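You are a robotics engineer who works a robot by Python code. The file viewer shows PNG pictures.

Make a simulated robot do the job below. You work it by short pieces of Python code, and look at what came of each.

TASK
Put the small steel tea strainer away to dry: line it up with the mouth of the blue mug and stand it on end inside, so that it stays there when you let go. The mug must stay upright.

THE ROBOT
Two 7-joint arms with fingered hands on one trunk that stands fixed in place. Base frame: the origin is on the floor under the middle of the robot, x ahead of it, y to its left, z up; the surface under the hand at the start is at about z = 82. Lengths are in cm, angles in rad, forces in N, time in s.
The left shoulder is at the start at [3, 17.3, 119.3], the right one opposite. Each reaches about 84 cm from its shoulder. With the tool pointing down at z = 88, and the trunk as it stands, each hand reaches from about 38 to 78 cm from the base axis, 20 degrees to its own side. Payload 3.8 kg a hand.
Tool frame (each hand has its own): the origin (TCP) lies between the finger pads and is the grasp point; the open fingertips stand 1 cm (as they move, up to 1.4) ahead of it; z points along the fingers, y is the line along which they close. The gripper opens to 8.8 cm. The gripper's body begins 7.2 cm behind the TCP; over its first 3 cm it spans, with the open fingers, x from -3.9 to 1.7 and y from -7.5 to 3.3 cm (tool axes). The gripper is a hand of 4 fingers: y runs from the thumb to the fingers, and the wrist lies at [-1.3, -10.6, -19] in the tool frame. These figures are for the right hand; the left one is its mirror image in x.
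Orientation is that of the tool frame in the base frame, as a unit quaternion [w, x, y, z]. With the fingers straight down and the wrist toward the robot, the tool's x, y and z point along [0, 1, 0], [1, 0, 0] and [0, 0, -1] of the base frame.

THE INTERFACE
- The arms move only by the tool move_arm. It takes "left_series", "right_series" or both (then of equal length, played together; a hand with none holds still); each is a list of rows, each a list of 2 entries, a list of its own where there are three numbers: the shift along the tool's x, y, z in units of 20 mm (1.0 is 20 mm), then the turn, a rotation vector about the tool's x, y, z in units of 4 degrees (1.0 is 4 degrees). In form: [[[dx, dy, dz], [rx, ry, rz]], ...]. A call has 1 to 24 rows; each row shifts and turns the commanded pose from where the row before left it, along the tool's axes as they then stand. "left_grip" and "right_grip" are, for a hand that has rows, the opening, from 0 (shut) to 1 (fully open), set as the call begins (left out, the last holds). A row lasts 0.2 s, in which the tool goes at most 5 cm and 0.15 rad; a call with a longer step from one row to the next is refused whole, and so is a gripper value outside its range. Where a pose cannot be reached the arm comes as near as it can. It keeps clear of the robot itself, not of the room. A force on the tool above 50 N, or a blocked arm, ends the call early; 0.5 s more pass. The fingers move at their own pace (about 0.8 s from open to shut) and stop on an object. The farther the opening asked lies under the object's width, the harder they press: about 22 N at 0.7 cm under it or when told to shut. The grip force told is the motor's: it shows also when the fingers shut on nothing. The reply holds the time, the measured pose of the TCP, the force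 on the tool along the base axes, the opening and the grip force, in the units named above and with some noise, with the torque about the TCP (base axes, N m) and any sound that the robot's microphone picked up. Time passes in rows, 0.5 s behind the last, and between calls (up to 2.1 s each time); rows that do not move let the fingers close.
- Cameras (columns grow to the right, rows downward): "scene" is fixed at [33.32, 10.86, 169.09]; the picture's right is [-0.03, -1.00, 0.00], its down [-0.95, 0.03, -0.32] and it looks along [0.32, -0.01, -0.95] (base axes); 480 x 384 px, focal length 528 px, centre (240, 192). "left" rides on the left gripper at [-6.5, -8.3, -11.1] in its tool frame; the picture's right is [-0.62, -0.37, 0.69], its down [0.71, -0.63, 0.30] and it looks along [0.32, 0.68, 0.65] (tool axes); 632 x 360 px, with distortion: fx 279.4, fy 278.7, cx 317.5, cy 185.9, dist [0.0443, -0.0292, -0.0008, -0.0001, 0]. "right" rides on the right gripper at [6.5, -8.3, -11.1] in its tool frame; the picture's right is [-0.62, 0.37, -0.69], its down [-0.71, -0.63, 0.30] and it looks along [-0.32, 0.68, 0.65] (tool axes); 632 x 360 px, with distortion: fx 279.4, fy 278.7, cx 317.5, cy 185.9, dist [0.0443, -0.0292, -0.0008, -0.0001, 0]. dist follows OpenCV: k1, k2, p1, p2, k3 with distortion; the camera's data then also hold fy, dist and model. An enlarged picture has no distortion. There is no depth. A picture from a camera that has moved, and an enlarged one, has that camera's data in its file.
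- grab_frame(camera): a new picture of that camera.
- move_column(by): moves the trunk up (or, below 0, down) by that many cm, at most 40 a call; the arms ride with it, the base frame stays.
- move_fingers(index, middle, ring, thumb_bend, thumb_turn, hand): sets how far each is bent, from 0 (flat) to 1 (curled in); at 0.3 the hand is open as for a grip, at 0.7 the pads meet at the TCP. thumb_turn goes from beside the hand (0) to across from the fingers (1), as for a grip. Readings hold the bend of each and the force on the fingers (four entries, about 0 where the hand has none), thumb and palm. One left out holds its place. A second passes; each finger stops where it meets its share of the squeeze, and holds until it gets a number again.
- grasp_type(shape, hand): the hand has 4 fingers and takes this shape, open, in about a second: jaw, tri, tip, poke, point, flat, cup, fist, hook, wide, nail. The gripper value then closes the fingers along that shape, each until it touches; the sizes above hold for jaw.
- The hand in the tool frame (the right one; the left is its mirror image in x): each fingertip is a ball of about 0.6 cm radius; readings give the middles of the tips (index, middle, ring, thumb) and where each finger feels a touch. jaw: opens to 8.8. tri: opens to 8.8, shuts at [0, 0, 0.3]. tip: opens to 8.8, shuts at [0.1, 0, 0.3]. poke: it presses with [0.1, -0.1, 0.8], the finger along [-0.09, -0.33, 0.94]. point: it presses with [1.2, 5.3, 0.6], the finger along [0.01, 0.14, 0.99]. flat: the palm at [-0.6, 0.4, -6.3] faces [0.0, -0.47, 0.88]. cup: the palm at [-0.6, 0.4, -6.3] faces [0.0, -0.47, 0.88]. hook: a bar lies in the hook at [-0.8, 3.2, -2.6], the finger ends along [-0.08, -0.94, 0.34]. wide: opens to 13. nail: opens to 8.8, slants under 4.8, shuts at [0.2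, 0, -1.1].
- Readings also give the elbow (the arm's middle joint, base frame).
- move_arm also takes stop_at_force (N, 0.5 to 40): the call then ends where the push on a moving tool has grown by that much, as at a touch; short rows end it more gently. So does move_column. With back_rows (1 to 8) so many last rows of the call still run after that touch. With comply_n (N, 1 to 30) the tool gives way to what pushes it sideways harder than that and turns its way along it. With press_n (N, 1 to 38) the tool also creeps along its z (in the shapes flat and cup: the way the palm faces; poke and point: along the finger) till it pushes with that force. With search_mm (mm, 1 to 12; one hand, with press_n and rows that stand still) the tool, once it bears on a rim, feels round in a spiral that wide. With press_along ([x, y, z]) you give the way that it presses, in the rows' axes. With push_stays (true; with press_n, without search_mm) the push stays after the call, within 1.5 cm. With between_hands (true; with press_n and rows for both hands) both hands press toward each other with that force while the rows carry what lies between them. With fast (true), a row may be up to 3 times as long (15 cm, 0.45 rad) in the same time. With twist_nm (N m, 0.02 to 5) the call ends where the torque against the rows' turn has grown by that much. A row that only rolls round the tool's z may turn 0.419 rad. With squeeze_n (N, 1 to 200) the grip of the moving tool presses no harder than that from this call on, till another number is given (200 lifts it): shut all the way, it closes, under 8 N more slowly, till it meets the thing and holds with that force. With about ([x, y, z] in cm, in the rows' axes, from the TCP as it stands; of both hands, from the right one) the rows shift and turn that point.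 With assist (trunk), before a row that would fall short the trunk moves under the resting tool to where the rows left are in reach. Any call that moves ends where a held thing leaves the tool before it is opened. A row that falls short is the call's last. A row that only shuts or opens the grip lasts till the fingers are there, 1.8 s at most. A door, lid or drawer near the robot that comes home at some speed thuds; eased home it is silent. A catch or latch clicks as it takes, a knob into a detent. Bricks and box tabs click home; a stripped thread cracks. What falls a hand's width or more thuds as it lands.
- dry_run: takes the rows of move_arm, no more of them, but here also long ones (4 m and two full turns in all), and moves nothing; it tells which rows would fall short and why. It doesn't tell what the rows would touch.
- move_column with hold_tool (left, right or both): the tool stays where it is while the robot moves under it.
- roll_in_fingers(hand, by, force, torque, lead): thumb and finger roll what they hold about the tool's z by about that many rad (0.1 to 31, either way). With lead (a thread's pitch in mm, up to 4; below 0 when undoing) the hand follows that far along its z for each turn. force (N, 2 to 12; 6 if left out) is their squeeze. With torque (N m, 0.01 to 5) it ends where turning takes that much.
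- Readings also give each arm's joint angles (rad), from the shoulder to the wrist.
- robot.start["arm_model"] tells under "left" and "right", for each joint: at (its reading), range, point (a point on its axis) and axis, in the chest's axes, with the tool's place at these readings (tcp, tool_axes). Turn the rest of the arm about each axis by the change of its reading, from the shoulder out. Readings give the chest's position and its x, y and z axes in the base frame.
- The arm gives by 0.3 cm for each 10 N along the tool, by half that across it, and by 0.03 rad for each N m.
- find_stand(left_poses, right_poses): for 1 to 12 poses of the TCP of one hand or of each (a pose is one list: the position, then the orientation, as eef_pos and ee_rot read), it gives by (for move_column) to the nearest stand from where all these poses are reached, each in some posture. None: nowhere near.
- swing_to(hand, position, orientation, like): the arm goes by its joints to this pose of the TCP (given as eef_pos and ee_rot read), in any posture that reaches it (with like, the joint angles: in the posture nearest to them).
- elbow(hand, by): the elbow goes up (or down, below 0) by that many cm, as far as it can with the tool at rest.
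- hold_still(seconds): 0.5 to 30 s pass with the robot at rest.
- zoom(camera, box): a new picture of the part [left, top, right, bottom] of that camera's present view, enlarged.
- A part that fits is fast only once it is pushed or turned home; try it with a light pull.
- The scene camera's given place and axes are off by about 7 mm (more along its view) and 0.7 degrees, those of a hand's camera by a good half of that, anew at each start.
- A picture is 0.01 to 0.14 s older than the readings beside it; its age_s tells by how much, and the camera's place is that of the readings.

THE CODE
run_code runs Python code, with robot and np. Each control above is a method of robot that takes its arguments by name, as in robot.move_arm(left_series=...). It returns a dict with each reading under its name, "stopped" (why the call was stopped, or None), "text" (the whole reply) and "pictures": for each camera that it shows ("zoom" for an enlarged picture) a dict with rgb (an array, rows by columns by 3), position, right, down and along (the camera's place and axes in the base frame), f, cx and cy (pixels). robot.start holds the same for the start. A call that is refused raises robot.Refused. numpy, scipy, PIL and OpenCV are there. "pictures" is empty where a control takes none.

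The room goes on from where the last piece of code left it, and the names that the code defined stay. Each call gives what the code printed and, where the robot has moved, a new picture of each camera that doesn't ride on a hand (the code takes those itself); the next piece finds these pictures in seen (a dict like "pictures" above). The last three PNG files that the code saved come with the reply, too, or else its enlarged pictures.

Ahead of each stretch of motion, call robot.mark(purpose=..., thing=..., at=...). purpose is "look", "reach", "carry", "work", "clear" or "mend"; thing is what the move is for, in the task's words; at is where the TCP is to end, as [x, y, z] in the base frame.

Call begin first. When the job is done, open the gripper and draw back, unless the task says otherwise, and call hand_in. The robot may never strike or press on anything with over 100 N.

Request:
begin()

```text
The code runs in /workdir/runs/start0.
t: 0.0
left_eef_pos: [51.69, 32.71, 103.1]
left_ee_rot: [0.0, 0.707, 0.707, 0.0]
left_ft_force: [-0.3, 0.1, -0.1]
left_torque: [0.03, 0.0, 0.0]
left_finger_gap: 8.74
left_gripper_force: 0.0
left_shape: jaw
left_bend: [0.3, 0.3, 0.3, 0.3, 0.97]
left_finger forces: [0.1, 0.0, 0.1, 0.1, 0.0, 0.0]
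left_fingertips: [[-0.5, 4.87, 0.23], [0.93, 5.01, 0.22], [2.26, 4.98, 0.04], [-0.03, -5.03, 0.03]]
left_joint angles: [0.288, 0.466, -0.098, 1.908, -0.014, 0.049, -0.464]
left_elbow: [19.49, 31.49, 143.12]
right_eef_pos: [53.5, -11.42, 106.19]
right_ee_rot: [0.0, 0.707, 0.707, 0.0]
right_ft_force: [0.1, -0.6, 0.7]
right_torque: [0.01, 0.01, -0.04]
right_finger_gap: 8.79
right_gripper_force: 0.0
right_shape: jaw
right_bend: [0.3, 0.3, 0.3, 0.3, 0.97]
right_finger forces: [0.1, 0.1, 0.0, 0.0, 0.0, 0.1]
right_fingertips: [[0.51, 4.9, 0.27], [-0.86, 4.98, 0.35], [-2.32, 4.97, -0.02], [0.02, -4.93, 0.13]]
right_joint angles: [-0.18, 0.548, -0.026, 1.958, 1.585, -0.363, -1.662]
right_elbow: [22.54, -22.88, 144.52]
trunk travel left (down, up): [-20.0, 39.0]
chest position: [0.05, -0.06, 119.24]
chest axes: [[1.0, -0.0002, -0.0003], [0.0002, 1.0, -0.0001], [0.0003, 0.0001, 1.0]]
at 0 s; pictures: scene
```

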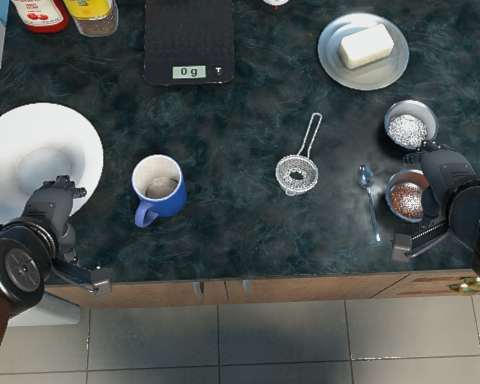

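```python
from PIL import Image
import json
def save(p,name):
    Image.fromarray(np.asarray(p['rgb']).astype(np.uint8)).save(name)
def caminfo(p):
    return {k:v for k,v in p.items() if k!='rgb'}
print(robot.start.keys())
print(robot.start['arm_model'])
s0=robot.start['pictures']['scene']; print(caminfo(s0))
z1=robot.zoom(camera='scene',box=[250,100,350,210])['pictures']['zoom']; print(caminfo(z1), z1['rgb'].shape)
z2=robot.zoom(camera='scene',box=[110,140,210,240])['pictures']['zoom']; print(caminfo(z2), z2['rgb'].shape)
r0=robot.grab_frame(camera='right')['pictures']['right']; print(caminfo(r0))
save(z1,'z1.png');save(z2,'z2.png');save(r0,'r0.png')
```

```text
dict_keys(['stopped', 'text', 't', 'left_eef_pos', 'left_ee_rot', 'left_ft_force', 'left_torque', 'left_finger_gap', 'left_gripper_force', 'left_shape', 'left_bend', 'left_finger forces', 'left_fingertips', 'left_joint angles', 'left_elbow', 'right_eef_pos', 'right_ee_rot', 'right_ft_force', 'right_torque', 'right_finger_gap', 'right_gripper_force', 'right_shape', 'right_bend', 'right_finger forces', 'right_fingertips', 'right_joint angles', 'right_elbow', 'trunk travel left (down, up)', 'chest position', 'chest axes', 'pictures', 'arm_model'])
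{'left': {'at': [0.28868, 0.46618, -0.09774, 1.90799, -0.01361, 0.04817, -0.46443], 'range': [[-2.25147, 2.25147], [-1.46608, 2.05949], [-2.56563, 2.56563], [0.03491, 2.56563], [-2.86234, 2.86234], [-2.00713, 2.00713], [-3.00197, 3.00197]], 'point': [[2.97, 11.92, -14.83], [2.97, 17.34, 0.03], [7.13, 21.46, 7.72], [19.78, 31.7, 23.76], [28.24, 33.53, 18.44], [41.1, 33.97, 2.83], [45.32, 33.96, -2.76]], 'axis': [[-0.0003, 0.3428, 0.9394], [-0.2846, 0.9005, -0.3287], [-0.4307, -0.4265, -0.7954], [-0.3668, 0.888, -0.2775], [-0.6357, -0.0214, 0.7717], [-0.3575, 0.8941, -0.2697], [-0.602, 0.0001, 0.7985]], 'slides': [False, False, False, False, False, False, False], 'tcp': [51.7, 32.7, -16.15], 'tool_axes': [[0.0002, 1.0, -0.0001], [1.0, -0.0002, 0.0002], [0.0002, -0.0001, -1.0]]}, 'right': {'at': [-0.18047, 0.54786, -0.02583, 1.95774, 1.58511, -0.3632, -1.66103], 'range': [[-2.25147, 2.25147], [-1.46608, 2.05949], [-2.56563, 2.56563], [0.03491, 2.56563], [-2.86234, 2.86234], [-2.00713, 2.00713], [-3.00197, 3.00197]], 'point': [[2.97, -11.93, -14.83], [2.97, -17.35, 0.03], [7.92, -19.33, 8.09], [22.48, -22.9, 25.34], [30.89, -19.8, 20.56], [42.8, -12.64, 5.85], [47.02, -12.64, 0.26]], 'axis': [[0.0003, 0.343, -0.9394], [-0.1796, 0.9241, 0.3373], [0.5122, -0.2049, 0.8341], [-0.1578, 0.9321, 0.3259], [0.5885, 0.3538, -0.727], [0.7952, -0.0904, 0.5996], [0.6021, 0.0, -0.7984]], 'slides': [False, False, False, False, False, False, False], 'tcp': [53.4, -11.38, -13.13], 'tool_axes': [[0.0003, 1.0, 0.0002], [1.0, -0.0003, 0.0003], [0.0003, 0.0002, -1.0]]}}
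{'position': array([ 33.32,  10.86, 169.09]), 'right': array([-0.0271, -0.9996,  0.    ]), 'down': array([-0.9484,  0.0257, -0.316 ]), 'along': array([ 0.3158, -0.0086, -0.9488]), 'f': 527.5, 'cx': 240.0, 'cy': 192.0, 'age_s': 0.084}
{'position': array([ 33.32,  10.86, 169.09]), 'right': array([-0.0271, -0.9996,  0.    ]), 'down': array([-0.9484,  0.0257, -0.316 ]), 'along': array([ 0.3158, -0.0086, -0.9488]), 'f': 1841.5, 'cx': 30.5, 'cy': 321.2, 'age_s': 0.084} (384, 480, 3)
{'position': array([ 33.32,  10.86, 169.09]), 'right': array([-0.0271, -0.9996,  0.    ]), 'down': array([-0.9484,  0.0257, -0.316 ]), 'along': array([ 0.3158, -0.0086, -0.9488]), 'f': 2025.7, 'cx': 547.2, 'cy': 199.7, 'age_s': 0.084} (384, 480, 3)
{'position': array([ 45.12,  -4.79, 117.28]), 'right': array([ 0.3684, -0.6202,  0.6926]), 'down': array([-0.63  , -0.7143, -0.3045]), 'along': array([ 0.6836, -0.3242, -0.654 ]), 'f': 279.4, 'cx': 317.5, 'cy': 185.9, 'fy': 278.7, 'dist': array([ 0.0443, -0.0292, -0.0008, -0.0001,  0.    ]), 'model': 'radial', 'age_s': 0.091}
at 0 s; pictures: z1.png, z2.png, r0.png
```

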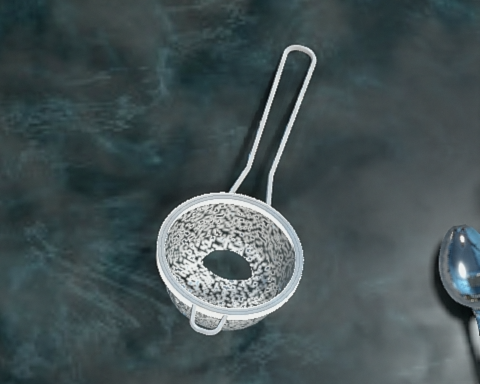

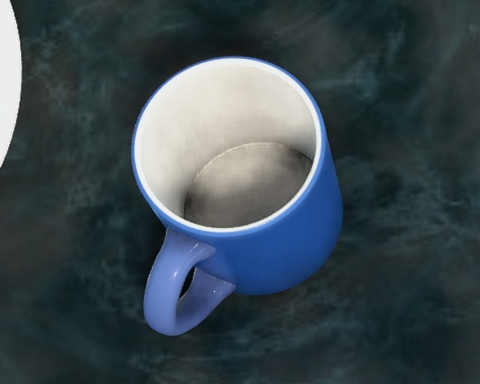

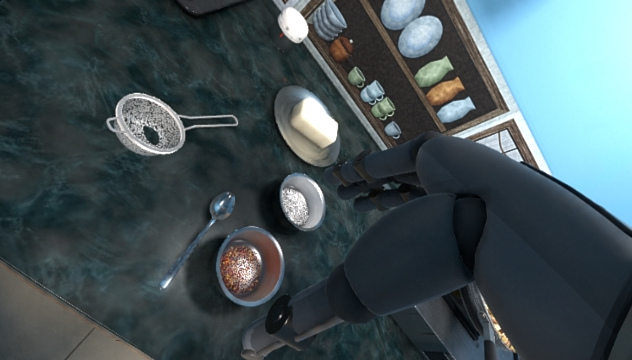

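```python
l0=robot.grab_frame(camera='left')['pictures']['left']; print(caminfo(l0))
zr=robot.zoom(camera='right',box=[95,80,250,170])['pictures']['zoom']; print(caminfo(zr), zr['rgb'].shape)
zs=robot.zoom(camera='scene',box=[262,106,342,202])['pictures']['zoom']; print(caminfo(zs), zs['rgb'].shape)
save(l0,'l0.png');save(zr,'zr.png')
Image.fromarray(zs['rgb']).resize((960,768),Image.BICUBIC).save('zs.png')
```

```text
{'position': array([ 43.56,  26.19, 114.2 ]), 'right': array([-0.3685, -0.6201, -0.6925]), 'down': array([-0.6305,  0.7142, -0.3041]), 'along': array([ 0.6832,  0.3246, -0.6541]), 'f': 279.4, 'cx': 317.5, 'cy': 185.9, 'fy': 278.7, 'dist': array([ 0.0443, -0.0292, -0.0008, -0.0001,  0.    ]), 'model': 'radial', 'age_s': 0.107}
{'position': array([ 45.12,  -4.79, 117.28]), 'right': array([ 0.3684, -0.6202,  0.6926]), 'down': array([-0.63  , -0.7143, -0.3045]), 'along': array([ 0.6836, -0.3242, -0.654 ]), 'f': 1113.3, 'cx': 885.4, 'cy': 419.3, 'age_s': 0.091} (357, 632, 3)
{'position': array([ 33.32,  10.86, 169.09]), 'right': array([-0.0271, -0.9996,  0.    ]), 'down': array([-0.9484,  0.0257, -0.316 ]), 'along': array([ 0.3158, -0.0086, -0.9488]), 'f': 2110.1, 'cx': -8.0, 'cy': 344.0, 'age_s': 0.084} (384, 480, 3)
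at 0 s; pictures: l0.png, zr.png, zs.png
```

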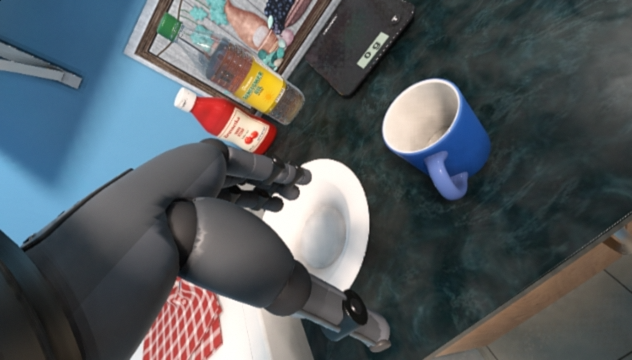

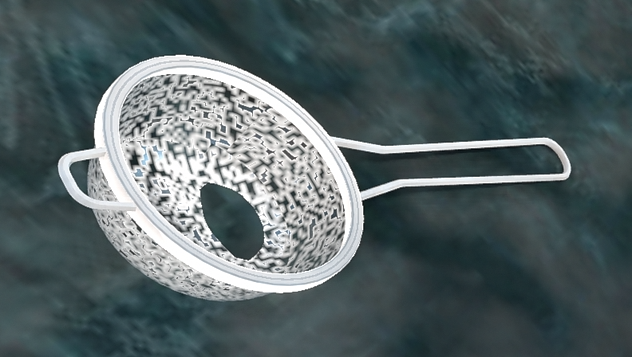

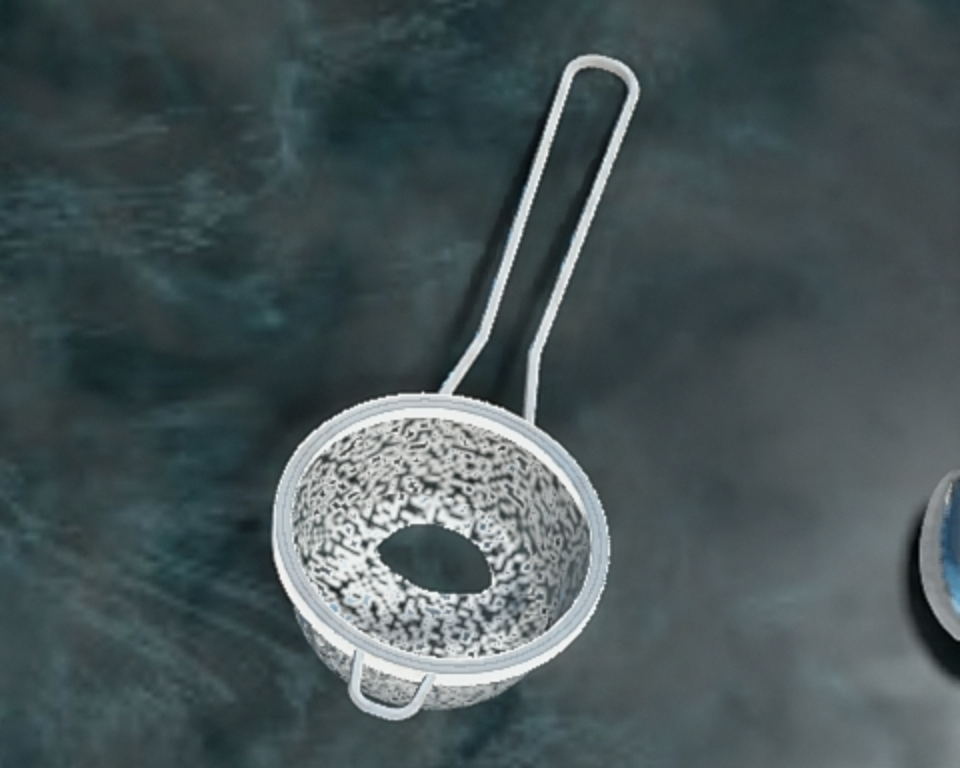

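```python
import cv2
from scipy.spatial.transform import Rotation as Rot
from scipy.optimize import least_squares
def ray(p,u,v):
    if 'dist' in p and p.get('dist') is not None:
        K=np.array([[p['f'],0,p['cx']],[0,p.get('fy',p['f']),p['cy']],[0,0,1]])
        x,y=cv2.undistortPoints(np.array([[[u,v]]],float),K,np.array(p['dist']))[0,0]
    else:
        x=(u-p['cx'])/p['f'];y=(v-p['cy'])/p['f']
    d=x*np.array(p['right'])+y*np.array(p['down'])+np.array(p['along'])
    return np.array(p['position'],float),d/np.linalg.norm(d)
def proj(p,X):
    X=np.atleast_2d(X)-np.array(p['position'])
    c=np.stack([X@p['right'],X@p['down'],X@p['along']],1)
    x=c[:,0]/c[:,2];y=c[:,1]/c[:,2]
    if 'dist' in p and p.get('dist') is not None:
        k1,k2,p1,p2,k3=p['dist'];r2=x*x+y*y;g=1+k1*r2+k2*r2*r2+k3*r2**3
        x,y=x*g+2*p1*x*y+p2*(r2+2*x*x),y*g+p1*(r2+2*y*y)+2*p2*x*y
    return np.stack([x*p['f']+p['cx'],y*p.get('fy',p['f'])+p['cy']],1)
def tri(*rs):
    A=np.zeros((3,3));b=np.zeros(3)
    for o,d in rs:
        M=np.eye(3)-np.outer(d,d);A+=M;b+=M@o
    X=np.linalg.solve(A,b)
    return X,[round(float(np.linalg.norm(np.cross(X-o,d))),2) for o,d in rs]
def atz(r,z):
    o,d=r;return o+d*(z-o[2])/d[2]
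np.set_printoptions(precision=2,suppress=True)
pts={'tip':((602,61),(566,158)),'kinkL':((485,338),(385,149)),'kinkR':((534,352),(403,183)),'hook':((385,714),(68,183)),'hookL':((359,652),(103,152)),'hookR':((431,676),(133,207)),'hole':((436,559),(233,221))}
for k,(a,b) in pts.items():
    print(k,tri(ray(zs,a[0]/2,a[1]/2),ray(zr,*b)), atz(ray(zs,a[0]/2,a[1]/2),82),atz(ray(zr,*b),82))
zl=robot.zoom(camera='left',box=[365,65,515,210])['pictures']['zoom']; print(caminfo(zl), zl['rgb'].shape)
Image.fromarray(zl['rgb']).resize((1264,720),Image.BICUBIC).save('zl.png')
Image.fromarray(z2['rgb']).resize((960,768),Image.BICUBIC).save('z2.png')
Image.fromarray(zr['rgb']).resize((1264,714),Image.BICUBIC).save('zr.png')
```

```text
tip (array([75.82, -3.97, 84.32]), [0.1, 0.1]) [77.04 -4.47 82.  ] [77.9  -3.82 82.  ]
kinkL (array([68.01, -0.54, 87.04]), [0.14, 0.14]) [70.25 -1.35 82.  ] [71.68  0.28 82.  ]
kinkR (array([67.76, -1.59, 86.81]), [0.13, 0.13]) [69.88 -2.43 82.  ] [71.21 -0.98 82.  ]
hook (array([58.89,  2.27, 89.79]), [0.07, 0.07]) [61.48  1.39 82.  ] [62.69  4.3  82.  ]
hookL (array([60.41,  2.65, 89.1 ]), [0.09, 0.09]) [62.91  1.87 82.  ] [64.15  4.57 82.  ]
hookR (array([59.81,  1.26, 89.27]), [0.09, 0.09]) [62.32  0.34 82.  ] [63.51  2.87 82.  ]
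hole (array([63.83,  0.5 , 85.01]), [0.11, 0.11]) [65.02  0.06 82.  ] [65.47  1.05 82.  ]
{'position': array([ 43.56,  26.19, 114.2 ]), 'right': array([-0.37, -0.62, -0.69]), 'down': array([-0.63,  0.71, -0.3 ]), 'along': array([ 0.68,  0.32, -0.65]), 'f': 692.5, 'cx': 16.2, 'cy': 297.6, 'age_s': 0.107} (357, 632, 3)
at 0 s; pictures: zl.png, z2.png, zr.png
```

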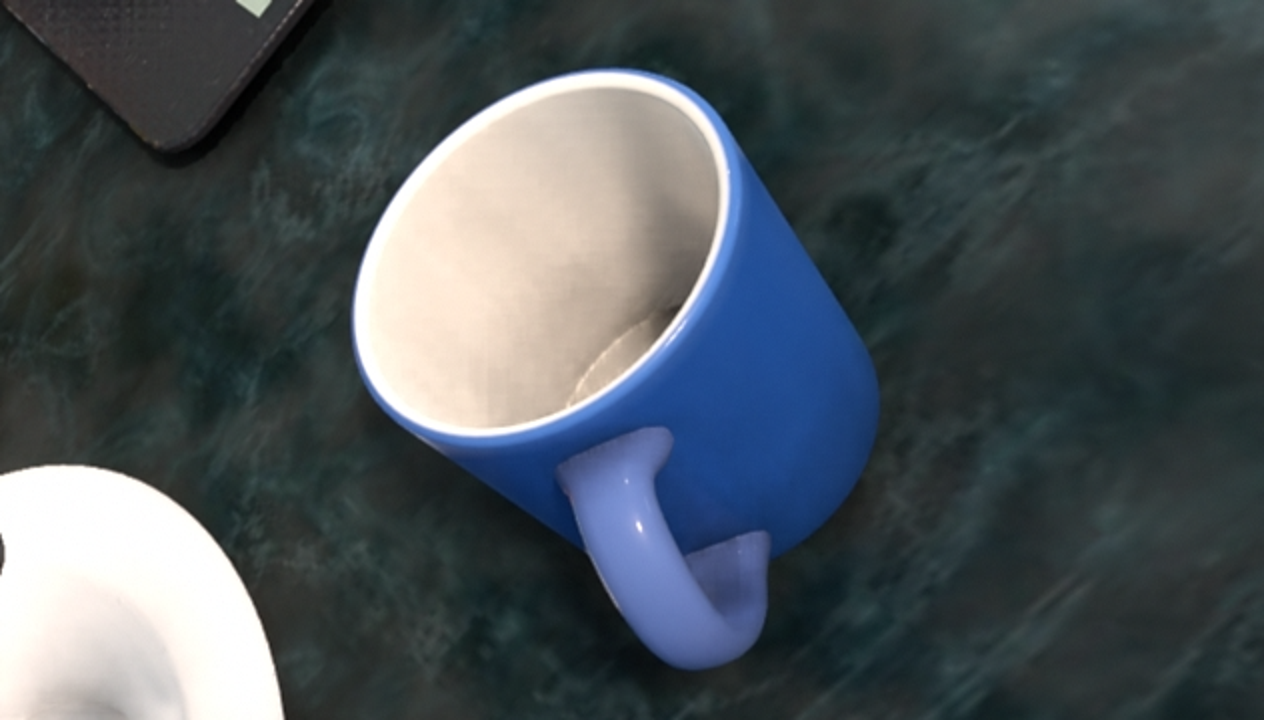

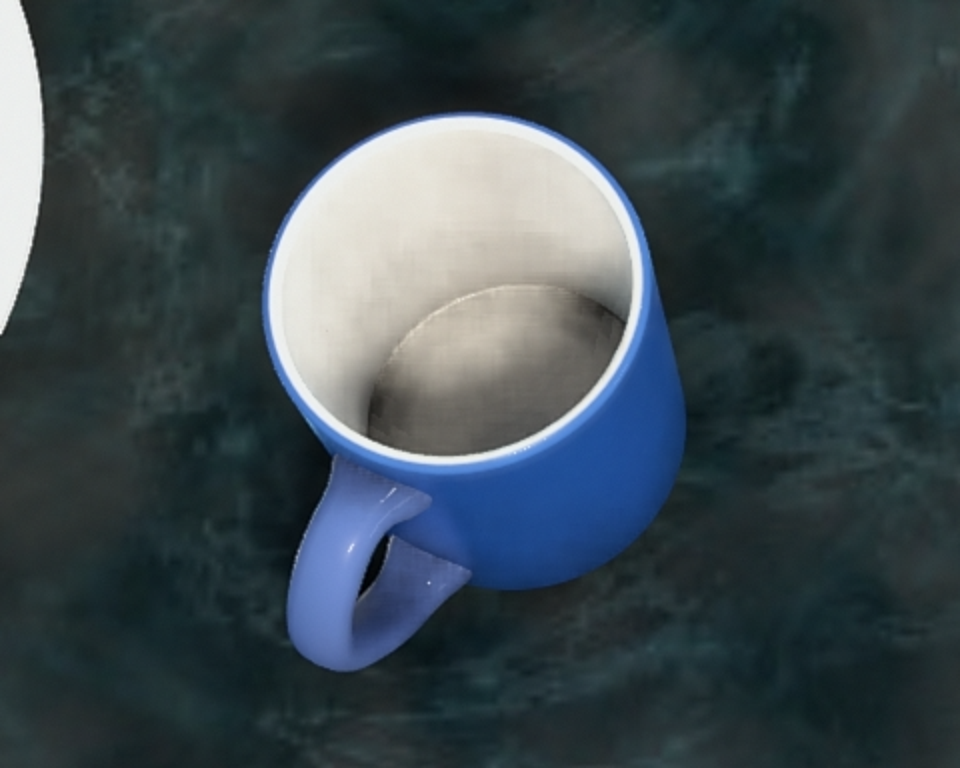

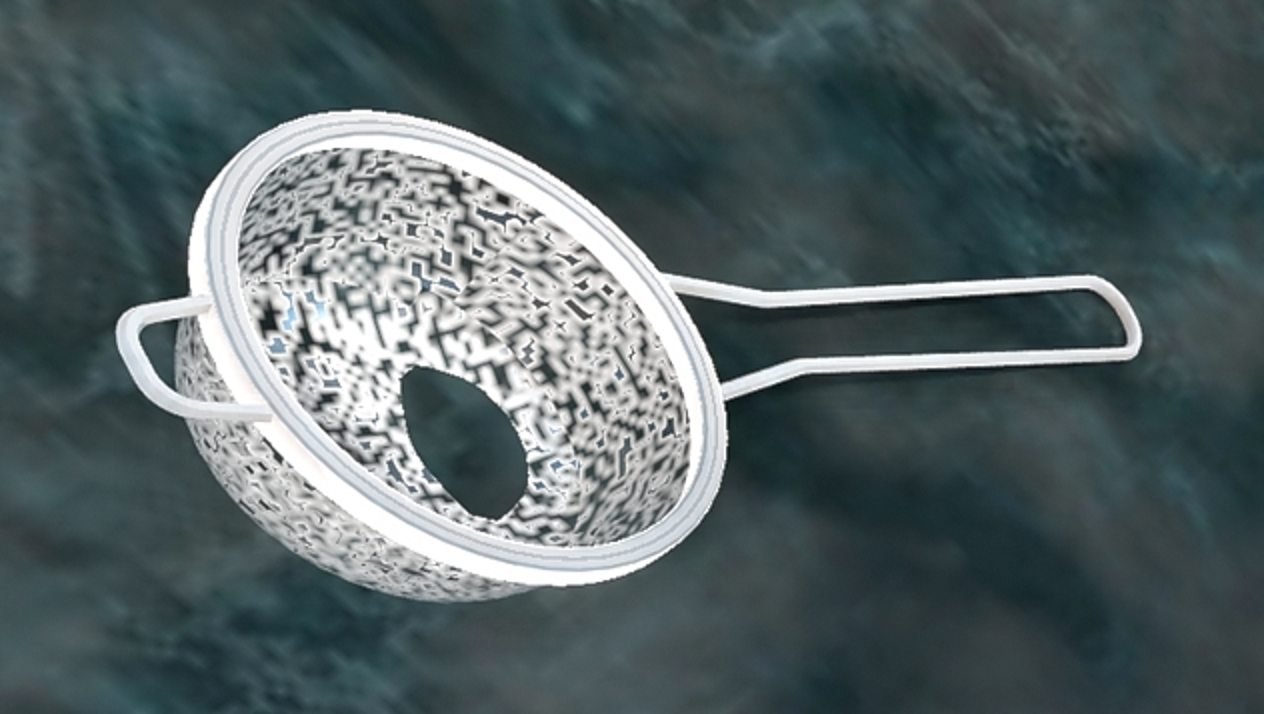

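```python
def ortho(p,x0,x1,y0,y1,z=82,res=0.05):
    xs=np.arange(x1,x0,-res);ys=np.arange(y1,y0,-res)
    X,Y=np.meshgrid(xs,ys,indexing='ij')
    P=np.stack([X.ravel(),Y.ravel(),np.full(X.size,z)],1)
    uv=proj(p,P).reshape(X.shape+(2,)).astype(np.float32)-0.5
    return cv2.remap(np.asarray(p['rgb']),uv[...,0],uv[...,1],cv2.INTER_CUBIC)
sA=robot.zoom(camera='scene',box=[200,70,440,290])['pictures']['zoom']
sB=robot.zoom(camera='scene',box=[70,60,310,290])['pictures']['zoom']
rA=robot.zoom(camera='right',box=[0,0,400,300])['pictures']['zoom']
lA=robot.zoom(camera='left',box=[300,0,632,300])['pictures']['zoom']
def gam(a): return (255*(a/255.)**0.55).astype(np.uint8)
a=ortho(sA,45,85,-20,15,res=0.06);b=ortho(r0,45,85,-20,15,res=0.06)
Image.fromarray(gam(np.hstack([a,b]))).save('o1.png')
a=ortho(sB,45,85,0,35,res=0.06);b=ortho(l0,45,85,0,35,res=0.06)
Image.fromarray(gam(np.hstack([a,b]))).save('o2.png')
```

```text
at 0 s; pictures: o1.png, o2.png
```

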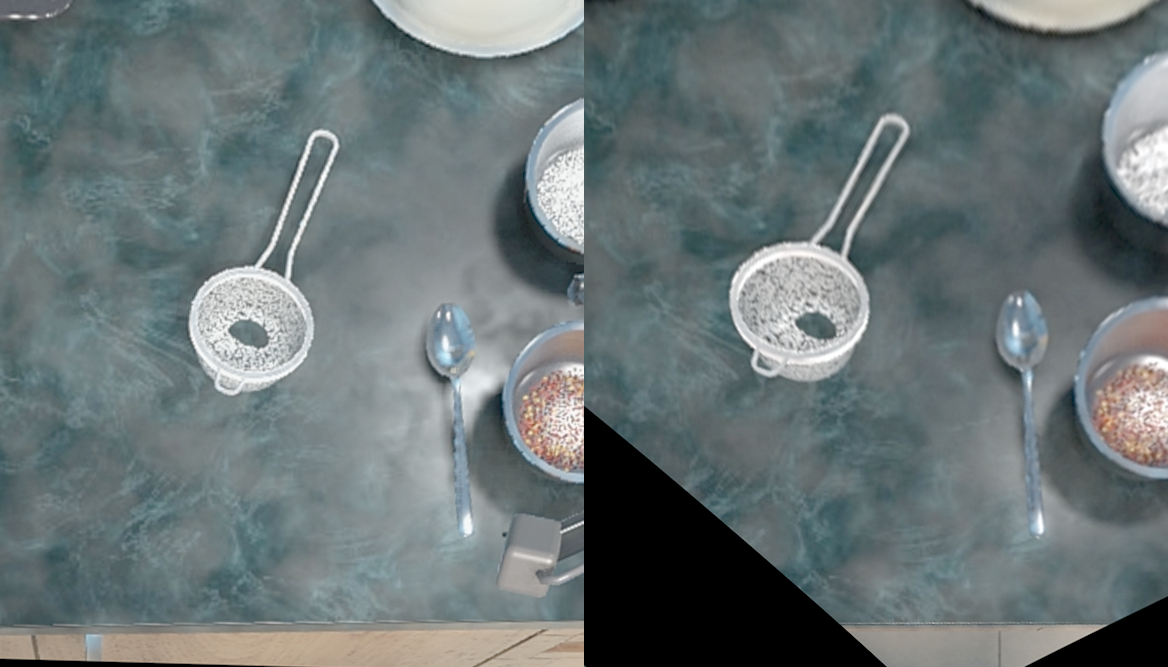

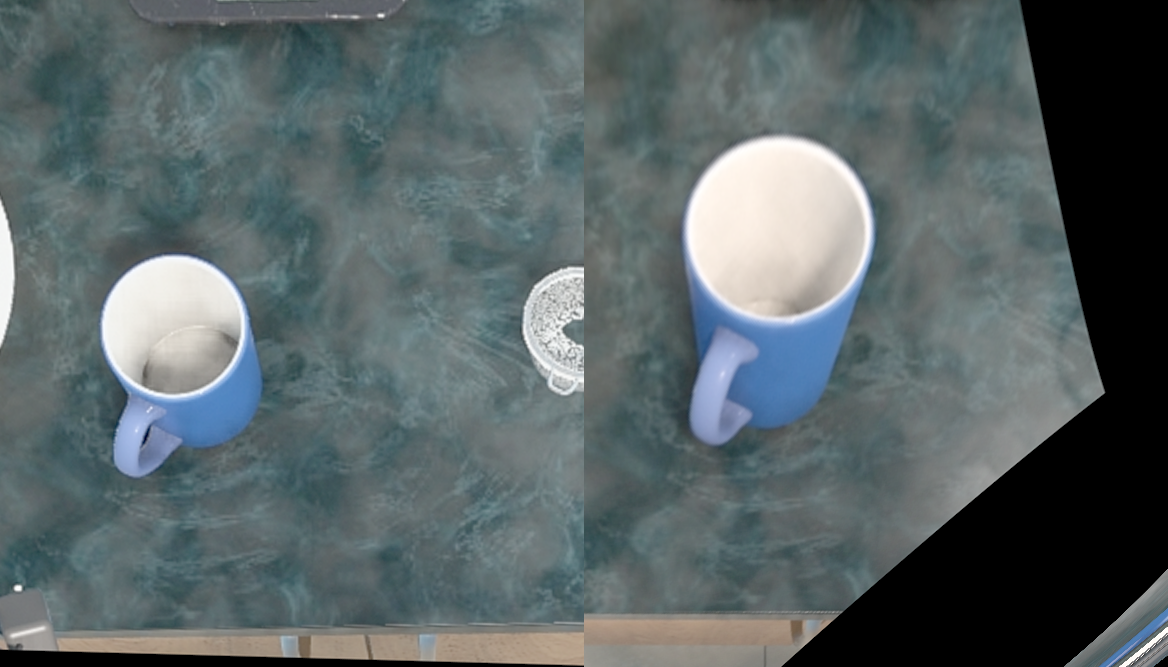

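```python
def hp(a,res):
    g=cv2.cvtColor(a,cv2.COLOR_RGB2GRAY).astype(np.float32)
    g=np.log(g+10)
    return cv2.GaussianBlur(g,(0,0),0.10/res)-cv2.GaussianBlur(g,(0,0),0.8/res)
def matches(pa,pb,x0,x1,y0,y1,z=82,res=0.06,w=30,s=35,step=25,thr=0.6):
    A=ortho(pa,x0,x1,y0,y1,z,res);B=ortho(pb,x0,x1,y0,y1,z,res)
    a=hp(A,res);b=hp(B,res);out=[]
    for i in range(w+s,a.shape[0]-w-s,step):
        for j in range(w+s,a.shape[1]-w-s,step):
            PA=A[i-w:i+w+1,j-w:j+w+1]
            if PA.max()>150 or PA.max(2).min()==0: continue
            r=cv2.matchTemplate(b[i-w-s:i+w+s+1,j-w-s:j+w+s+1],a[i-w:i+w+1,j-w:j+w+1],cv2.TM_CCOEFF_NORMED)
            _,m,_,(jj,ii)=cv2.minMaxLoc(r)
            if m<thr or not(0<ii<2*s and 0<jj<2*s): continue
            di=0.5*(r[ii-1,jj]-r[ii+1,jj])/(r[ii-1,jj]-2*m+r[ii+1,jj]);dj=0.5*(r[ii,jj-1]-r[ii,jj+1])/(r[ii,jj-1]-2*m+r[ii,jj+1])
            I=i+ii-s+di;J=j+jj-s+dj
            PB=B[int(I)-w:int(I)+w+1,int(J)-w:int(J)+w+1]
            if PB.max()>150 or PB.max(2).min()==0: continue
            Xa=np.array([x1-i*res,y1-j*res,z]);Xb=np.array([x1-I*res,y1-J*res,z])
            out.append((ray(pa,*proj(pa,Xa)[0])[1],ray(pb,*proj(pb,Xb)[0])[1],Xa,Xb,m))
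    return out
mR=matches(sA,r0,44,92,-24,18); mL=matches(sB,l0,44,90,0,38)
print(len(mR),len(mL))
for m in mR[::12]+mL[::12]: print(m[2],m[3]-m[2],round(m[4],2))
```

```text
235 233
[83.6  8.1 82. ] [1. 1. 0.] 0.91
[82.1  5.1 82. ] [0.96 0.94 0.  ] 0.96
[80.6  5.1 82. ] [0.93 0.93 0.  ] 0.94
[79.1  9.6 82. ] [0.9  1.07 0.  ] 0.98
[79.1 -8.4 82. ] [0.79 0.63 0.  ] 0.92
[77.6  2.1 82. ] [0.81 0.92 0.  ] 0.98
[76.1  6.6 82. ] [0.79 1.02 0.  ] 0.98
[74.6  9.6 82. ] [0.77 1.14 0.  ] 0.98
[73.1 14.1 82. ] [0.77 1.2  0.  ] 0.67
[ 73.1 -12.9  82. ] [0.54 0.4  0.  ] 0.84
[71.6 -9.9 82. ] [0.56 0.7  0.  ] 0.73
[70.1 -9.9 82. ] [0.52 0.74 0.  ] 0.75
[ 68.6 -15.9  82. ] [0.48 0.41 0.  ] 0.92
[65.6  9.6 82. ] [0.55 1.21 0.  ] 0.99
[62.6  9.6 82. ] [0.46 1.26 0.  ] 0.98
[59.6 -3.9 82. ] [0.3  0.96 0.  ] 0.84
[56.6  0.6 82. ] [0.21 1.1  0.  ] 0.97
[55.1 -6.9 82. ] [0.08 0.85 0.  ] 0.62
[52.1 -3.9 82. ] [0.06 1.03 0.  ] 0.97
[ 50.6 -12.9  82. ] [-0.05  0.84  0.  ] 0.92
[86.1 34.1 82. ] [1.79 1.08 0.  ] 0.94
[83.1 19.1 82. ] [0.83 1.36 0.  ] 0.64
[80.1 34.1 82. ] [1.66 1.11 0.  ] 0.9
[80.1 16.1 82. ] [1.42 0.81 0.  ] 0.95
[78.6 22.1 82. ] [1.48 0.94 0.  ] 0.96
[77.1 29.6 82. ] [1.53 1.07 0.  ] 0.96
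[75.6 31.1 82. ] [1.5  1.12 0.  ] 0.98
[74.1 13.1 82. ] [1.24 0.84 0.  ] 0.98
[71.1 29.6 82. ] [1.5  1.38 0.  ] 0.62
[68.1 31.1 82. ] [1.38 1.18 0.  ] 0.78
[65.1 14.6 82. ] [1.1  0.97 0.  ] 0.97
[63.6 10.1 82. ] [1.01 0.95 0.  ] 0.97
[62.1  7.1 82. ] [0.98 0.93 0.  ] 0.89
[59.1 31.1 82. ] [1.19 1.28 0.  ] 0.96
[57.6 19.1 82. ] [1.03 1.14 0.  ] 0.98
[56.1 17.6 82. ] [0.99 1.13 0.  ] 0.96
[54.6 20.6 82. ] [1.   1.17 0.  ] 0.99
[53.1 22.1 82. ] [1.   1.22 0.  ] 0.99
[51.6 19.1 82. ] [0.94 1.2  0.  ] 0.98
[48.6 26.6 82. ] [0.96 1.32 0.  ] 0.97
at 0 s; pictures: none, as the robot has not moved
```

```python
def corr(p,e):
    # e: position shift (3), rotation vector (3) in camera axes
    Rc=np.stack([p['right'],p['down'],p['along']],1)
    u,_,vt=np.linalg.svd(Rc);Rc=u@vt
    q=dict(p);q['position']=np.array(p['position'])+Rc@e[:3]
    R2=Rc@Rot.from_rotvec(e[3:6]).as_matrix()
    q['right'],q['down'],q['along']=R2.T
    return q
def dirs(p,e,D):
    Rc=np.stack([p['right'],p['down'],p['along']],1);u,_,vt=np.linalg.svd(Rc);Rc=u@vt
    return np.array(p['position'])+Rc@e[:3], D@(Rc@Rot.from_rotvec(e[3:6]).as_matrix()@Rc.T).T
def onplane(o,D,z): return o[:2]+D[:,:2]*((z-o[2])/D[:,2])[:,None]
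sets=[('s',sA,'r',r0,[m for m in mR if m[4]>0.9]),('s',sB,'l',l0,[m for m in mL if m[4]>0.9])]
def solve(sets):
    idx={'s':0,'r':6,'l':12}
    def f(x):
        res=[]
        for ka,pa,kb,pb,ms in sets:
            Da=np.array([m[0] for m in ms]);Db=np.array([m[1] for m in ms])
            res.append(((onplane(*dirs(pa,x[idx[ka]:idx[ka]+6],Da),x[18])-onplane(*dirs(pb,x[idx[kb]:idx[kb]+6],Db),x[18]))/0.1).ravel())
        sg=np.array([.5,.5,.9,.008,.008,.008]+[.25,.25,.4,.0045,.0045,.0045]*2)
        res.append(x[:18]/sg);res.append([(x[18]-82)/0.5])
        return np.concatenate(res)
    r=least_squares(f,np.r_[np.zeros(18),82],loss='soft_l1')
    return r
r=solve(sets);x=r.x;print(x[:6],x[6:12],x[12:18],x[18],np.degrees(x[[3,4,5,9,10,11,15,16,17]]),np.std(r.fun[:-19])*0.1)
print(np.sqrt(np.diag(np.linalg.inv(r.jac.T@r.jac))))
eS,eR,eL,ZT=x[:6],x[6:12],x[12:18],x[18]
for k,(a,b) in pts.items():
    print(k,tri(ray(corr(zs,eS),a[0]/2,a[1]/2),ray(corr(zr,eR),*b)))
```

```text
[-1.04 -0.12 -0.57  0.01  0.    0.01] [-0.05 -0.    0.58  0.   -0.    0.  ] [ 0.12 -0.01 -0.28 -0.    0.   -0.  ] 82.43662074998988 [ 0.32  0.04  0.59  0.15 -0.12  0.27 -0.09  0.05 -0.07] 0.02759806266908616
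[0.35 0.35 0.57 0.   0.   0.   0.21 0.21 0.37 0.   0.   0.   0.22 0.22
 0.36 0.   0.   0.   0.5 ]
tip (array([77.56, -3.78, 82.45]), [0.06, 0.06])
kinkL (array([69.68, -0.18, 84.9 ]), [0.0, 0.0])
kinkR (array([69.43, -1.28, 84.62]), [0.02, 0.02])
hook (array([60.34,  2.85, 87.27]), [0.01, 0.01])
hookL (array([61.91,  3.24, 86.66]), [0.02, 0.02])
hookR (array([61.32,  1.78, 86.71]), [0.0, 0.0])
hole (array([65.5 ,  0.95, 82.39]), [0.01, 0.01])
at 0 s; pictures: none, as the robot has not moved
```

```python
def circ(c,n,r,N=720):
    n=np.array(n,float);n/=np.linalg.norm(n);u=np.cross(n,[0,1,0]);u/=np.linalg.norm(u);v=np.cross(n,u)
    t=np.linspace(0,2*np.pi,N)
    return np.array(c)+r*(np.outer(np.cos(t),u)+np.outer(np.sin(t),v))
def d2curve(P,C):
    A=C[:-1];B=C[1:];AB=B-A
    out=[]
    for p in P:
        t=np.clip(((p-A)*AB).sum(1)/(AB*AB).sum(1),0,1);Q=A+t[:,None]*AB;d=np.linalg.norm(Q-p,axis=1);i=d.argmin()
        out.append(d[i]*np.sign(AB[i,0]*(p-A[i])[1]-AB[i,1]*(p-A[i])[0]))
    return np.array(out)
czs,czr,cz2,czl=corr(zs,eS),corr(zr,eR),corr(z2,eS),corr(zl,eL)
# ring: centre line of the top face (blue-grey line)
Ps=np.array([(284,520),(300,464),(350,418),(423,401),(500,417),(560,456),(592,510),(598,556),(580,613),(530,654),(460,666),(390,655),(330,617),(295,570)])/2
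Pr=np.array([(220,250),(245,175),(290,138),(360,124),(450,142),(560,200),(660,290),(712,390),(710,465),(660,535),(580,557),(480,535),(380,478),(290,395),(235,310)])/2
def f(x):
    C=circ(x[:3],[x[3],x[4],1],x[5])
    return np.r_[d2curve(Ps,proj(czs,C)),d2curve(Pr,proj(czr,C))]
r=least_squares(f,[65.5,1,85.5,.3,-.1,3.4]);ring=r.x;print('ring',ring,np.std(r.fun))
# mug: white/blue boundary, by colour
def mugedge(p,c):
    a=np.asarray(p['rgb']).astype(np.float32);w=a[...,0]
    P=[]
    for t in np.linspace(0,2*np.pi,60,endpoint=False):
        rr=np.arange(40,140,0.25);u=(c[0]+rr*np.cos(t)).astype(np.float32);v=(c[1]+rr*np.sin(t)).astype(np.float32)
        s=cv2.remap(a,u[None],v[None],cv2.INTER_LINEAR)[0]
        k=np.where((s[:,2]-s[:,0])>45)[0]
        if len(k): P.append((u[k[0]]+.5,v[k[0]]+.5))
    return np.array(P)
M1=mugedge(z2,(228,145));M2=mugedge(zl,(272,125))
def f(x):
    C=circ(x[:3],[0,0,1],x[3])
    return np.r_[d2curve(M1,proj(cz2,C)),d2curve(M2,proj(czl,C))]
r=least_squares(f,[62,24,91.5,3.8],loss='soft_l1');mug=r.x;print('mug',mug,np.std(r.fun))
def overlay(p,curves,name,sc=2):
    im=cv2.resize(np.asarray(p['rgb']),None,fx=sc,fy=sc,interpolation=cv2.INTER_CUBIC)
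    for C,col in curves:
        cv2.polylines(im,[((proj(p,C)*sc-.5)*16).astype(np.int32)],False,col,1,cv2.LINE_AA,4)
    Image.fromarray(im).save(name)
n0=np.array([ring[3],ring[4],1]);n0/=np.linalg.norm(n0)
cs=[(circ(ring[:3],n0,ring[5]),(255,0,0)),(circ(ring[:3]-0.1*n0,n0,ring[5]+0.2),(0,255,0)),(circ(ring[:3]-0.5*n0,n0,ring[5]+0.1),(255,255,0))]
overlay(czr,cs,'a.png')
cm=[(circ(mug[:3],[0,0,1],mug[3]),(255,0,0)),(circ(mug[:3]-[0,0,.2],[0,0,1],mug[3]-0.2),(0,255,0)),(circ([mug[0],mug[1],ZT+.3],[0,0,1],mug[3]+0.2),(255,255,0)),(circ([mug[0],mug[1],ZT+.6],[0,0,1],mug[3]-0.3),(255,0,255))]
overlay(cz2,cm,'b.png');overlay(czl,cm,'c.png')
```

```text
ring [64.75  1.24 86.14  0.26 -0.07  3.38] 1.1379723406637692
mug [62.52 24.07 92.    3.8 ] 0.44513597703155416
at 0 s; pictures: a.png, b.png, c.png
```

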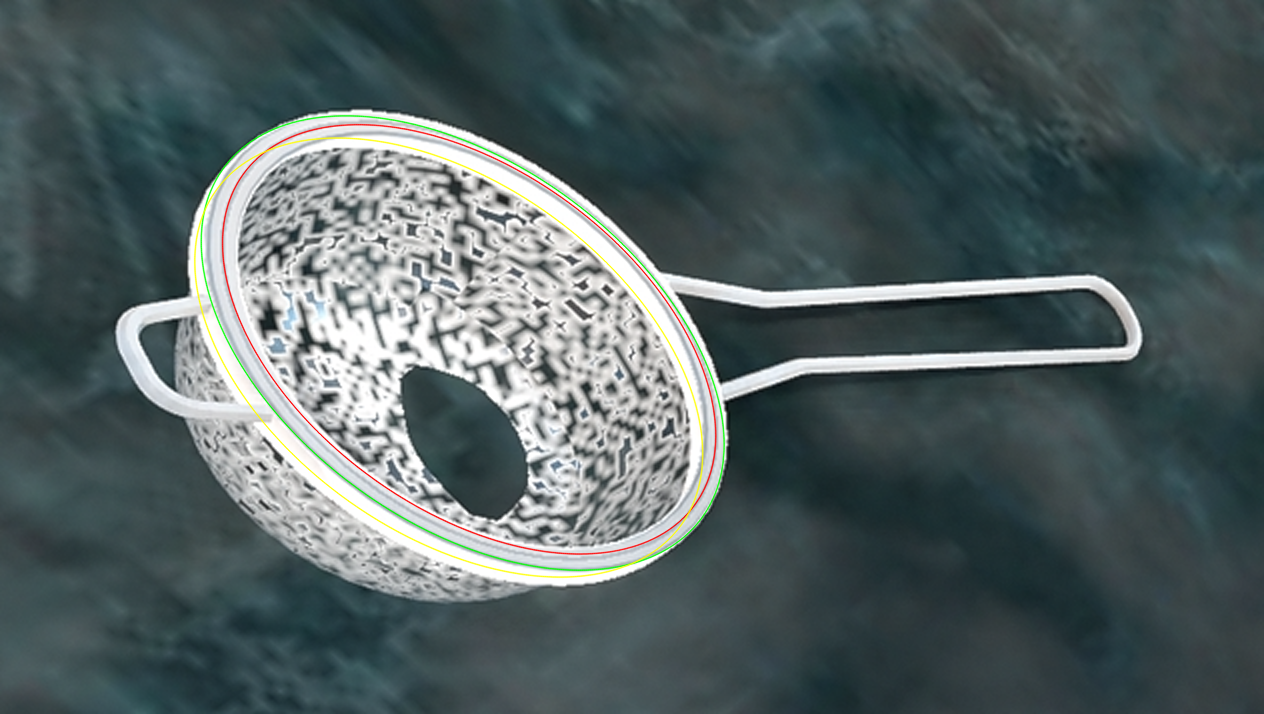

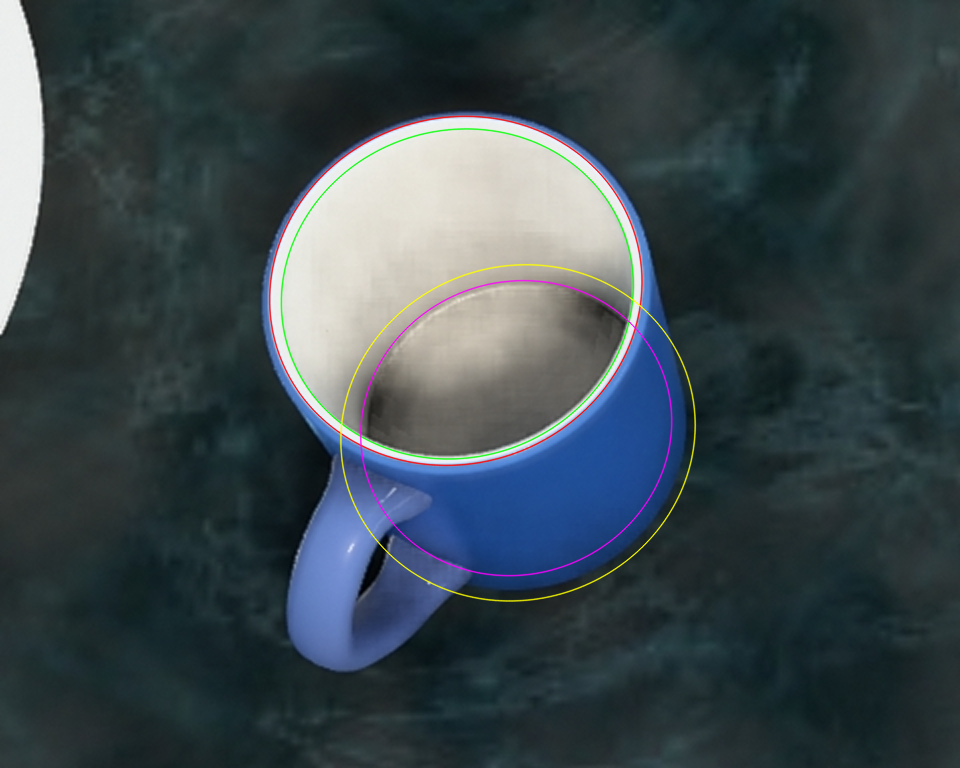

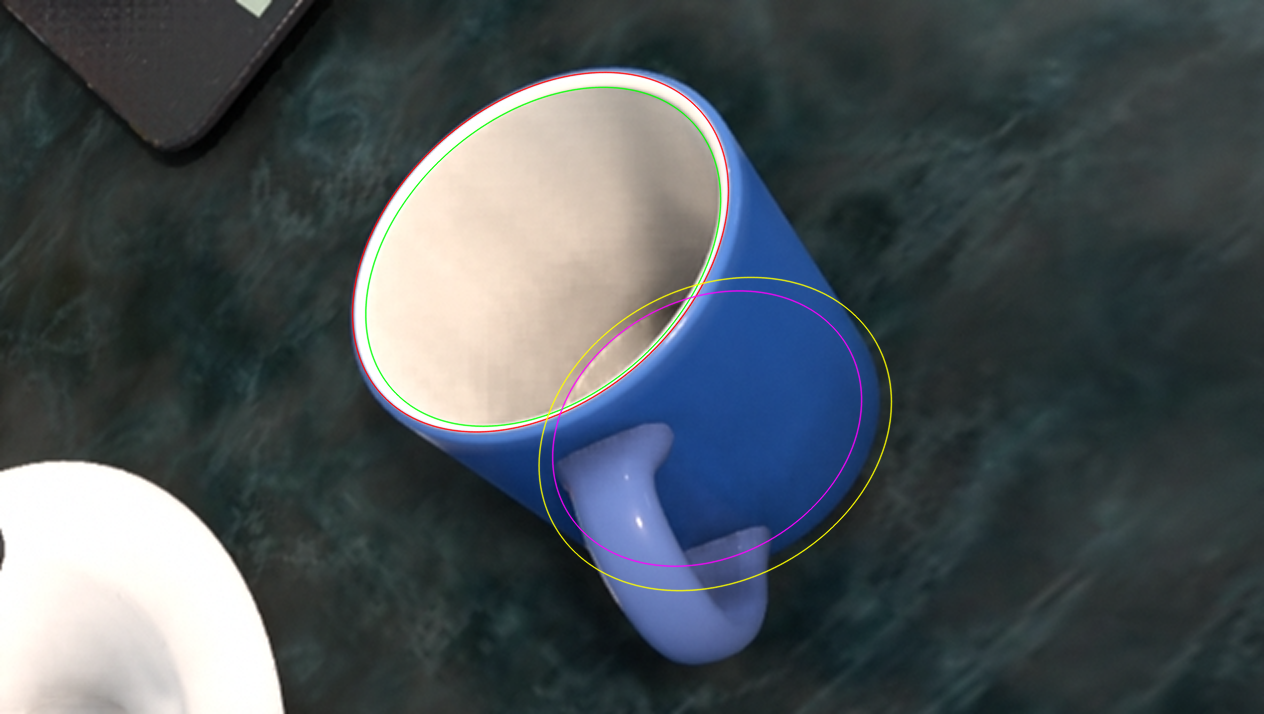

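```python
def q2R(q): return Rot.from_quat([q[1],q[2],q[3],q[0]]).as_matrix()
def R2q(R):
    q=Rot.from_matrix(R).as_quat();return [float(q[3]),float(q[0]),float(q[1]),float(q[2])]
AM=robot.start['arm_model']['right'];chest=np.array(robot.start['chest position'])
def fk(q,am=AM):
    R=np.eye(3);t=np.zeros(3);P=[];A=[]
    for i in range(7):
        ax=np.array(am['axis'][i]);ax=ax/np.linalg.norm(ax);p=np.array(am['point'][i])
        P.append(R@p+t+chest);A.append(R@ax)
        Ri=Rot.from_rotvec(ax*(q[i]-am['at'][i])).as_matrix()
        t=t+R@(p-Ri@p);R=R@Ri
    return R@np.array(am['tcp'])+t+chest,R@np.array(am['tool_axes']).T,np.array(P),np.array(A)
def ik(q,p,R):
    q=np.array(q,float)
    for _ in range(60):
        pp,RR,P,A=fk(q)
        e=np.r_[(p-pp)/30,Rot.from_matrix(R@RR.T).as_rotvec()]
        if np.linalg.norm(e)<1e-4:break
        J=np.vstack([np.cross(A,pp-P).T/30,A.T])
        q+=J.T@np.linalg.solve(J@J.T+1e-3*np.eye(6),e)
    return q,np.linalg.norm(e)
def interp(p0,R0,p1,R1,N):
    rv=Rot.from_matrix(R0.T@R1).as_rotvec()
    return [(p0+(p1-p0)*s,R0@Rot.from_rotvec(rv*s).as_matrix()) for s in np.arange(1,N+1)/N]
tip0=np.array([77.56,-3.78,82.55]);cB=ring[:3]-0.25*n0   # middle of the ring band
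a0=tip0-cB;Ls=np.linalg.norm(a0);a0/=Ls
nn=n0-a0*(n0@a0);nn/=np.linalg.norm(nn);b0=np.cross(nn,a0)
print('L',Ls,'a',a0,'n',nn,'b',b0,'pitch',np.degrees(np.arcsin(-a0[2])),'head',np.degrees(np.arctan2(a0[1],a0[0])))
def toolR(a,n,al):
    z=np.cos(al)*a-np.sin(al)*n;x=-np.sin(al)*a-np.cos(al)*n
    return np.stack([x,np.cross(z,x),z],1)
al=np.radians(52);cT=np.array([-0.1,0,-0.5])
Rg=toolR(a0,nn,al);pg=cB-Rg@cT;print(pg,Rg)
p0=np.array(robot.start['right_eef_pos']);R0=q2R(robot.start['right_ee_rot'])
q=np.array(AM['at'])
for p,R in interp(p0,R0,pg,Rg,15): q,e=ik(q,p,R)
qg=q;print('grasp',q,e,fk(q)[2][3])
th=np.radians(18)
for hd in [-140,-120,-100,-80,-60,-40,-20]:
    h=np.array([np.cos(np.radians(hd)),np.sin(np.radians(hd)),0]);up=np.array([0,0,1.])
    a=-np.sin(th)*h-np.cos(th)*up;n=np.cos(th)*h-np.sin(th)*up
    Rp=toolR(a,n,al);pp=np.array([mug[0],mug[1],83.1])-Ls*a-Rp@cT
    q=qg.copy()
    for p,R in interp(pg,Rg,pp+[0,0,12],Rp,15): q,e=ik(q,p,R)
    qa=q.copy()
    for p,R in interp(pp+[0,0,12],Rp,pp,Rp,5): q,e=ik(q,p,R)
    print(hd,pp,'rot',round(np.degrees(Rot.from_matrix(Rg.T@Rp).magnitude())),qa,q,round(e,4),'elbow',fk(q)[2][3],'wrist',fk(q)[2][5])
```

```text
L 14.22733329874501 a [ 0.91 -0.35 -0.24] n [ 0.23 -0.06  0.97] b [ 0.36  0.93 -0.03] pitch 13.6284830046455 head -21.35772211365435
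[64.78  1.2  85.41] [[-0.86  0.36  0.38]
 [ 0.31  0.93 -0.17]
 [-0.41 -0.03 -0.91]]
grasp [-0.06  1.35  0.09  1.18  0.46  0.07 -1.86] 3.8433707874039295e-05 [ 35.2  -16.64 123.28]
-140 [59.53 21.57 96.55] rot 141 [ 0.04  2.06  1.6   1.48 -0.23 -1.51 -0.58] [ 0.12  2.21  1.46  1.33 -0.39 -1.34 -0.4 ] 0.0 elbow [ 28.84 -10.34 100.96] wrist [ 38.73  17.94 101.86]
-120 [60.57 20.7  96.55] rot 129 [ 0.26  1.97  1.54  1.6   0.02 -1.13 -0.74] [ 0.35  2.15  1.4   1.46 -0.23 -0.93 -0.6 ] 0.0 elbow [ 29.33 -16.82 100.31] wrist [ 42.26  10.17 101.86]
-100 [61.84 20.24 96.55] rot 118 [ 0.35  1.8   1.45  1.49  0.45 -0.64 -1.  ] [ 0.42  2.03  1.4   1.34  0.21 -0.45 -0.99] 0.0 elbow [ 30.58 -20.12 102.37] wrist [ 48.24   4.08 101.86]
-80 [63.19 20.24 96.55] rot 108 [-0.05  1.27  0.43  1.14  1.31  0.35 -0.97] [ 0.01  1.56  0.45  0.94  1.31  0.42 -1.13] 0.0001 elbow [ 35.3  -15.15 117.05] wrist [ 55.93   0.41 101.86]
-60 [64.46 20.7  96.55] rot 101 [-0.27  1.58 -0.24  0.36  1.29  1.06 -0.38] [-0.25  1.63 -0.24  0.61  1.37  1.06 -0.71] 0.5983 elbow [ 34.27  -9.11 116.75] wrist [ 59.97  -1.17 103.53]
-40 [65.5  21.57 96.55] rot 96 [-15.39 -25.4   25.25  76.17  -8.36  13.7  -19.15] [ 70.86  12.21  73.69  -3.67  64.24  -0.39 -53.49] 3.7481 elbow [  1.61 -16.43 151.66] wrist [-16.94 -10.89 128.78]
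-20 [66.17 22.74 96.55] rot 94 [ 88.24 -21.11  63.49  31.63  12.14   4.97 -82.59] [ 15.92  13.07  19.07  75.86 -66.27  74.44 -58.36] 4.1621 elbow [-15.25 -23.54 145.37] wrist [-37.4  -27.97 165.06]
at 0 s; pictures: none, as the robot has not moved
```

```python
def rows_from(p,R,poses):
    rows=[]
    for p1,R1 in poses:
        d=R.T@(p1-p);rv=Rot.from_matrix(R.T@R1).as_rotvec()
        rows.append([[float(v) for v in d/2.0],[float(v) for v in np.degrees(rv)/4]])
        p,R=p1,R1
    return rows
def ease(N,k=0.6):
    s=np.arange(1,N+1)/N
    return (1-k)*s+k*(3*s**2-2*s**3)
def bez(P,s):
    P=[np.array(p,float) for p in P]
    while len(P)>1: P=[(1-s)*a+s*b for a,b in zip(P[:-1],P[1:])]
    return P[0]
def slerp(R0,R1,s): return R0@Rot.from_rotvec(Rot.from_matrix(R0.T@R1).as_rotvec()*s).as_matrix()
def pose(r): return np.array(r['right_eef_pos'],float),q2R(r['right_ee_rot'])
ppre=pg-7*Rg[:,2]
path=[(bez([p0,ppre-6*Rg[:,2],ppre],s),slerp(R0,Rg,s)) for s in ease(13)]
rows1=rows_from(p0,R0,path)
print(max(np.linalg.norm(r[0])*2 for r in rows1),max(np.radians(np.linalg.norm(r[1])*4) for r in rows1))
def placepose(hd,thd,tip):
    th=np.radians(thd)
    h=np.array([np.cos(np.radians(hd)),np.sin(np.radians(hd)),0]);up=np.array([0,0,1.])
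    a=-np.sin(th)*h-np.cos(th)*up;n=np.cos(th)*h-np.sin(th)*up
    Rp=toolR(a,n,al);return np.array(tip)-Ls*a-Rp@cT,Rp
pp,Rp=placepose(-100,18,[mug[0],mug[1],83.1])
print(robot.dry_run(right_series=rows1)['text'])
print(robot.dry_run(right_series=rows_from(p0,R0,[(ppre,Rg),(pg,Rg),(pg+[0,0,8],Rg),(pp+[0,0,12],Rp),(pp,Rp),(pp-8*Rp[:,2],Rp)]))['text'])
```

```text
2.5728662175149593 0.12744584239952625
every row is in reach
right fingertips at the last pose, as now bent (base frame): [[63.5, 7.1, 91.2], [64.8, 6.8, 91.7], [65.8, 6.4, 92.5], [60.3, -2.2, 91.8]]
every row is in reach
right fingertips at the last pose, as now bent (base frame): [[65.4, 12.4, 99.6], [65.4, 12.0, 98.3], [65.3, 11.2, 97.1], [55.6, 13.8, 99.2]]
at 0 s; pictures: scene
```

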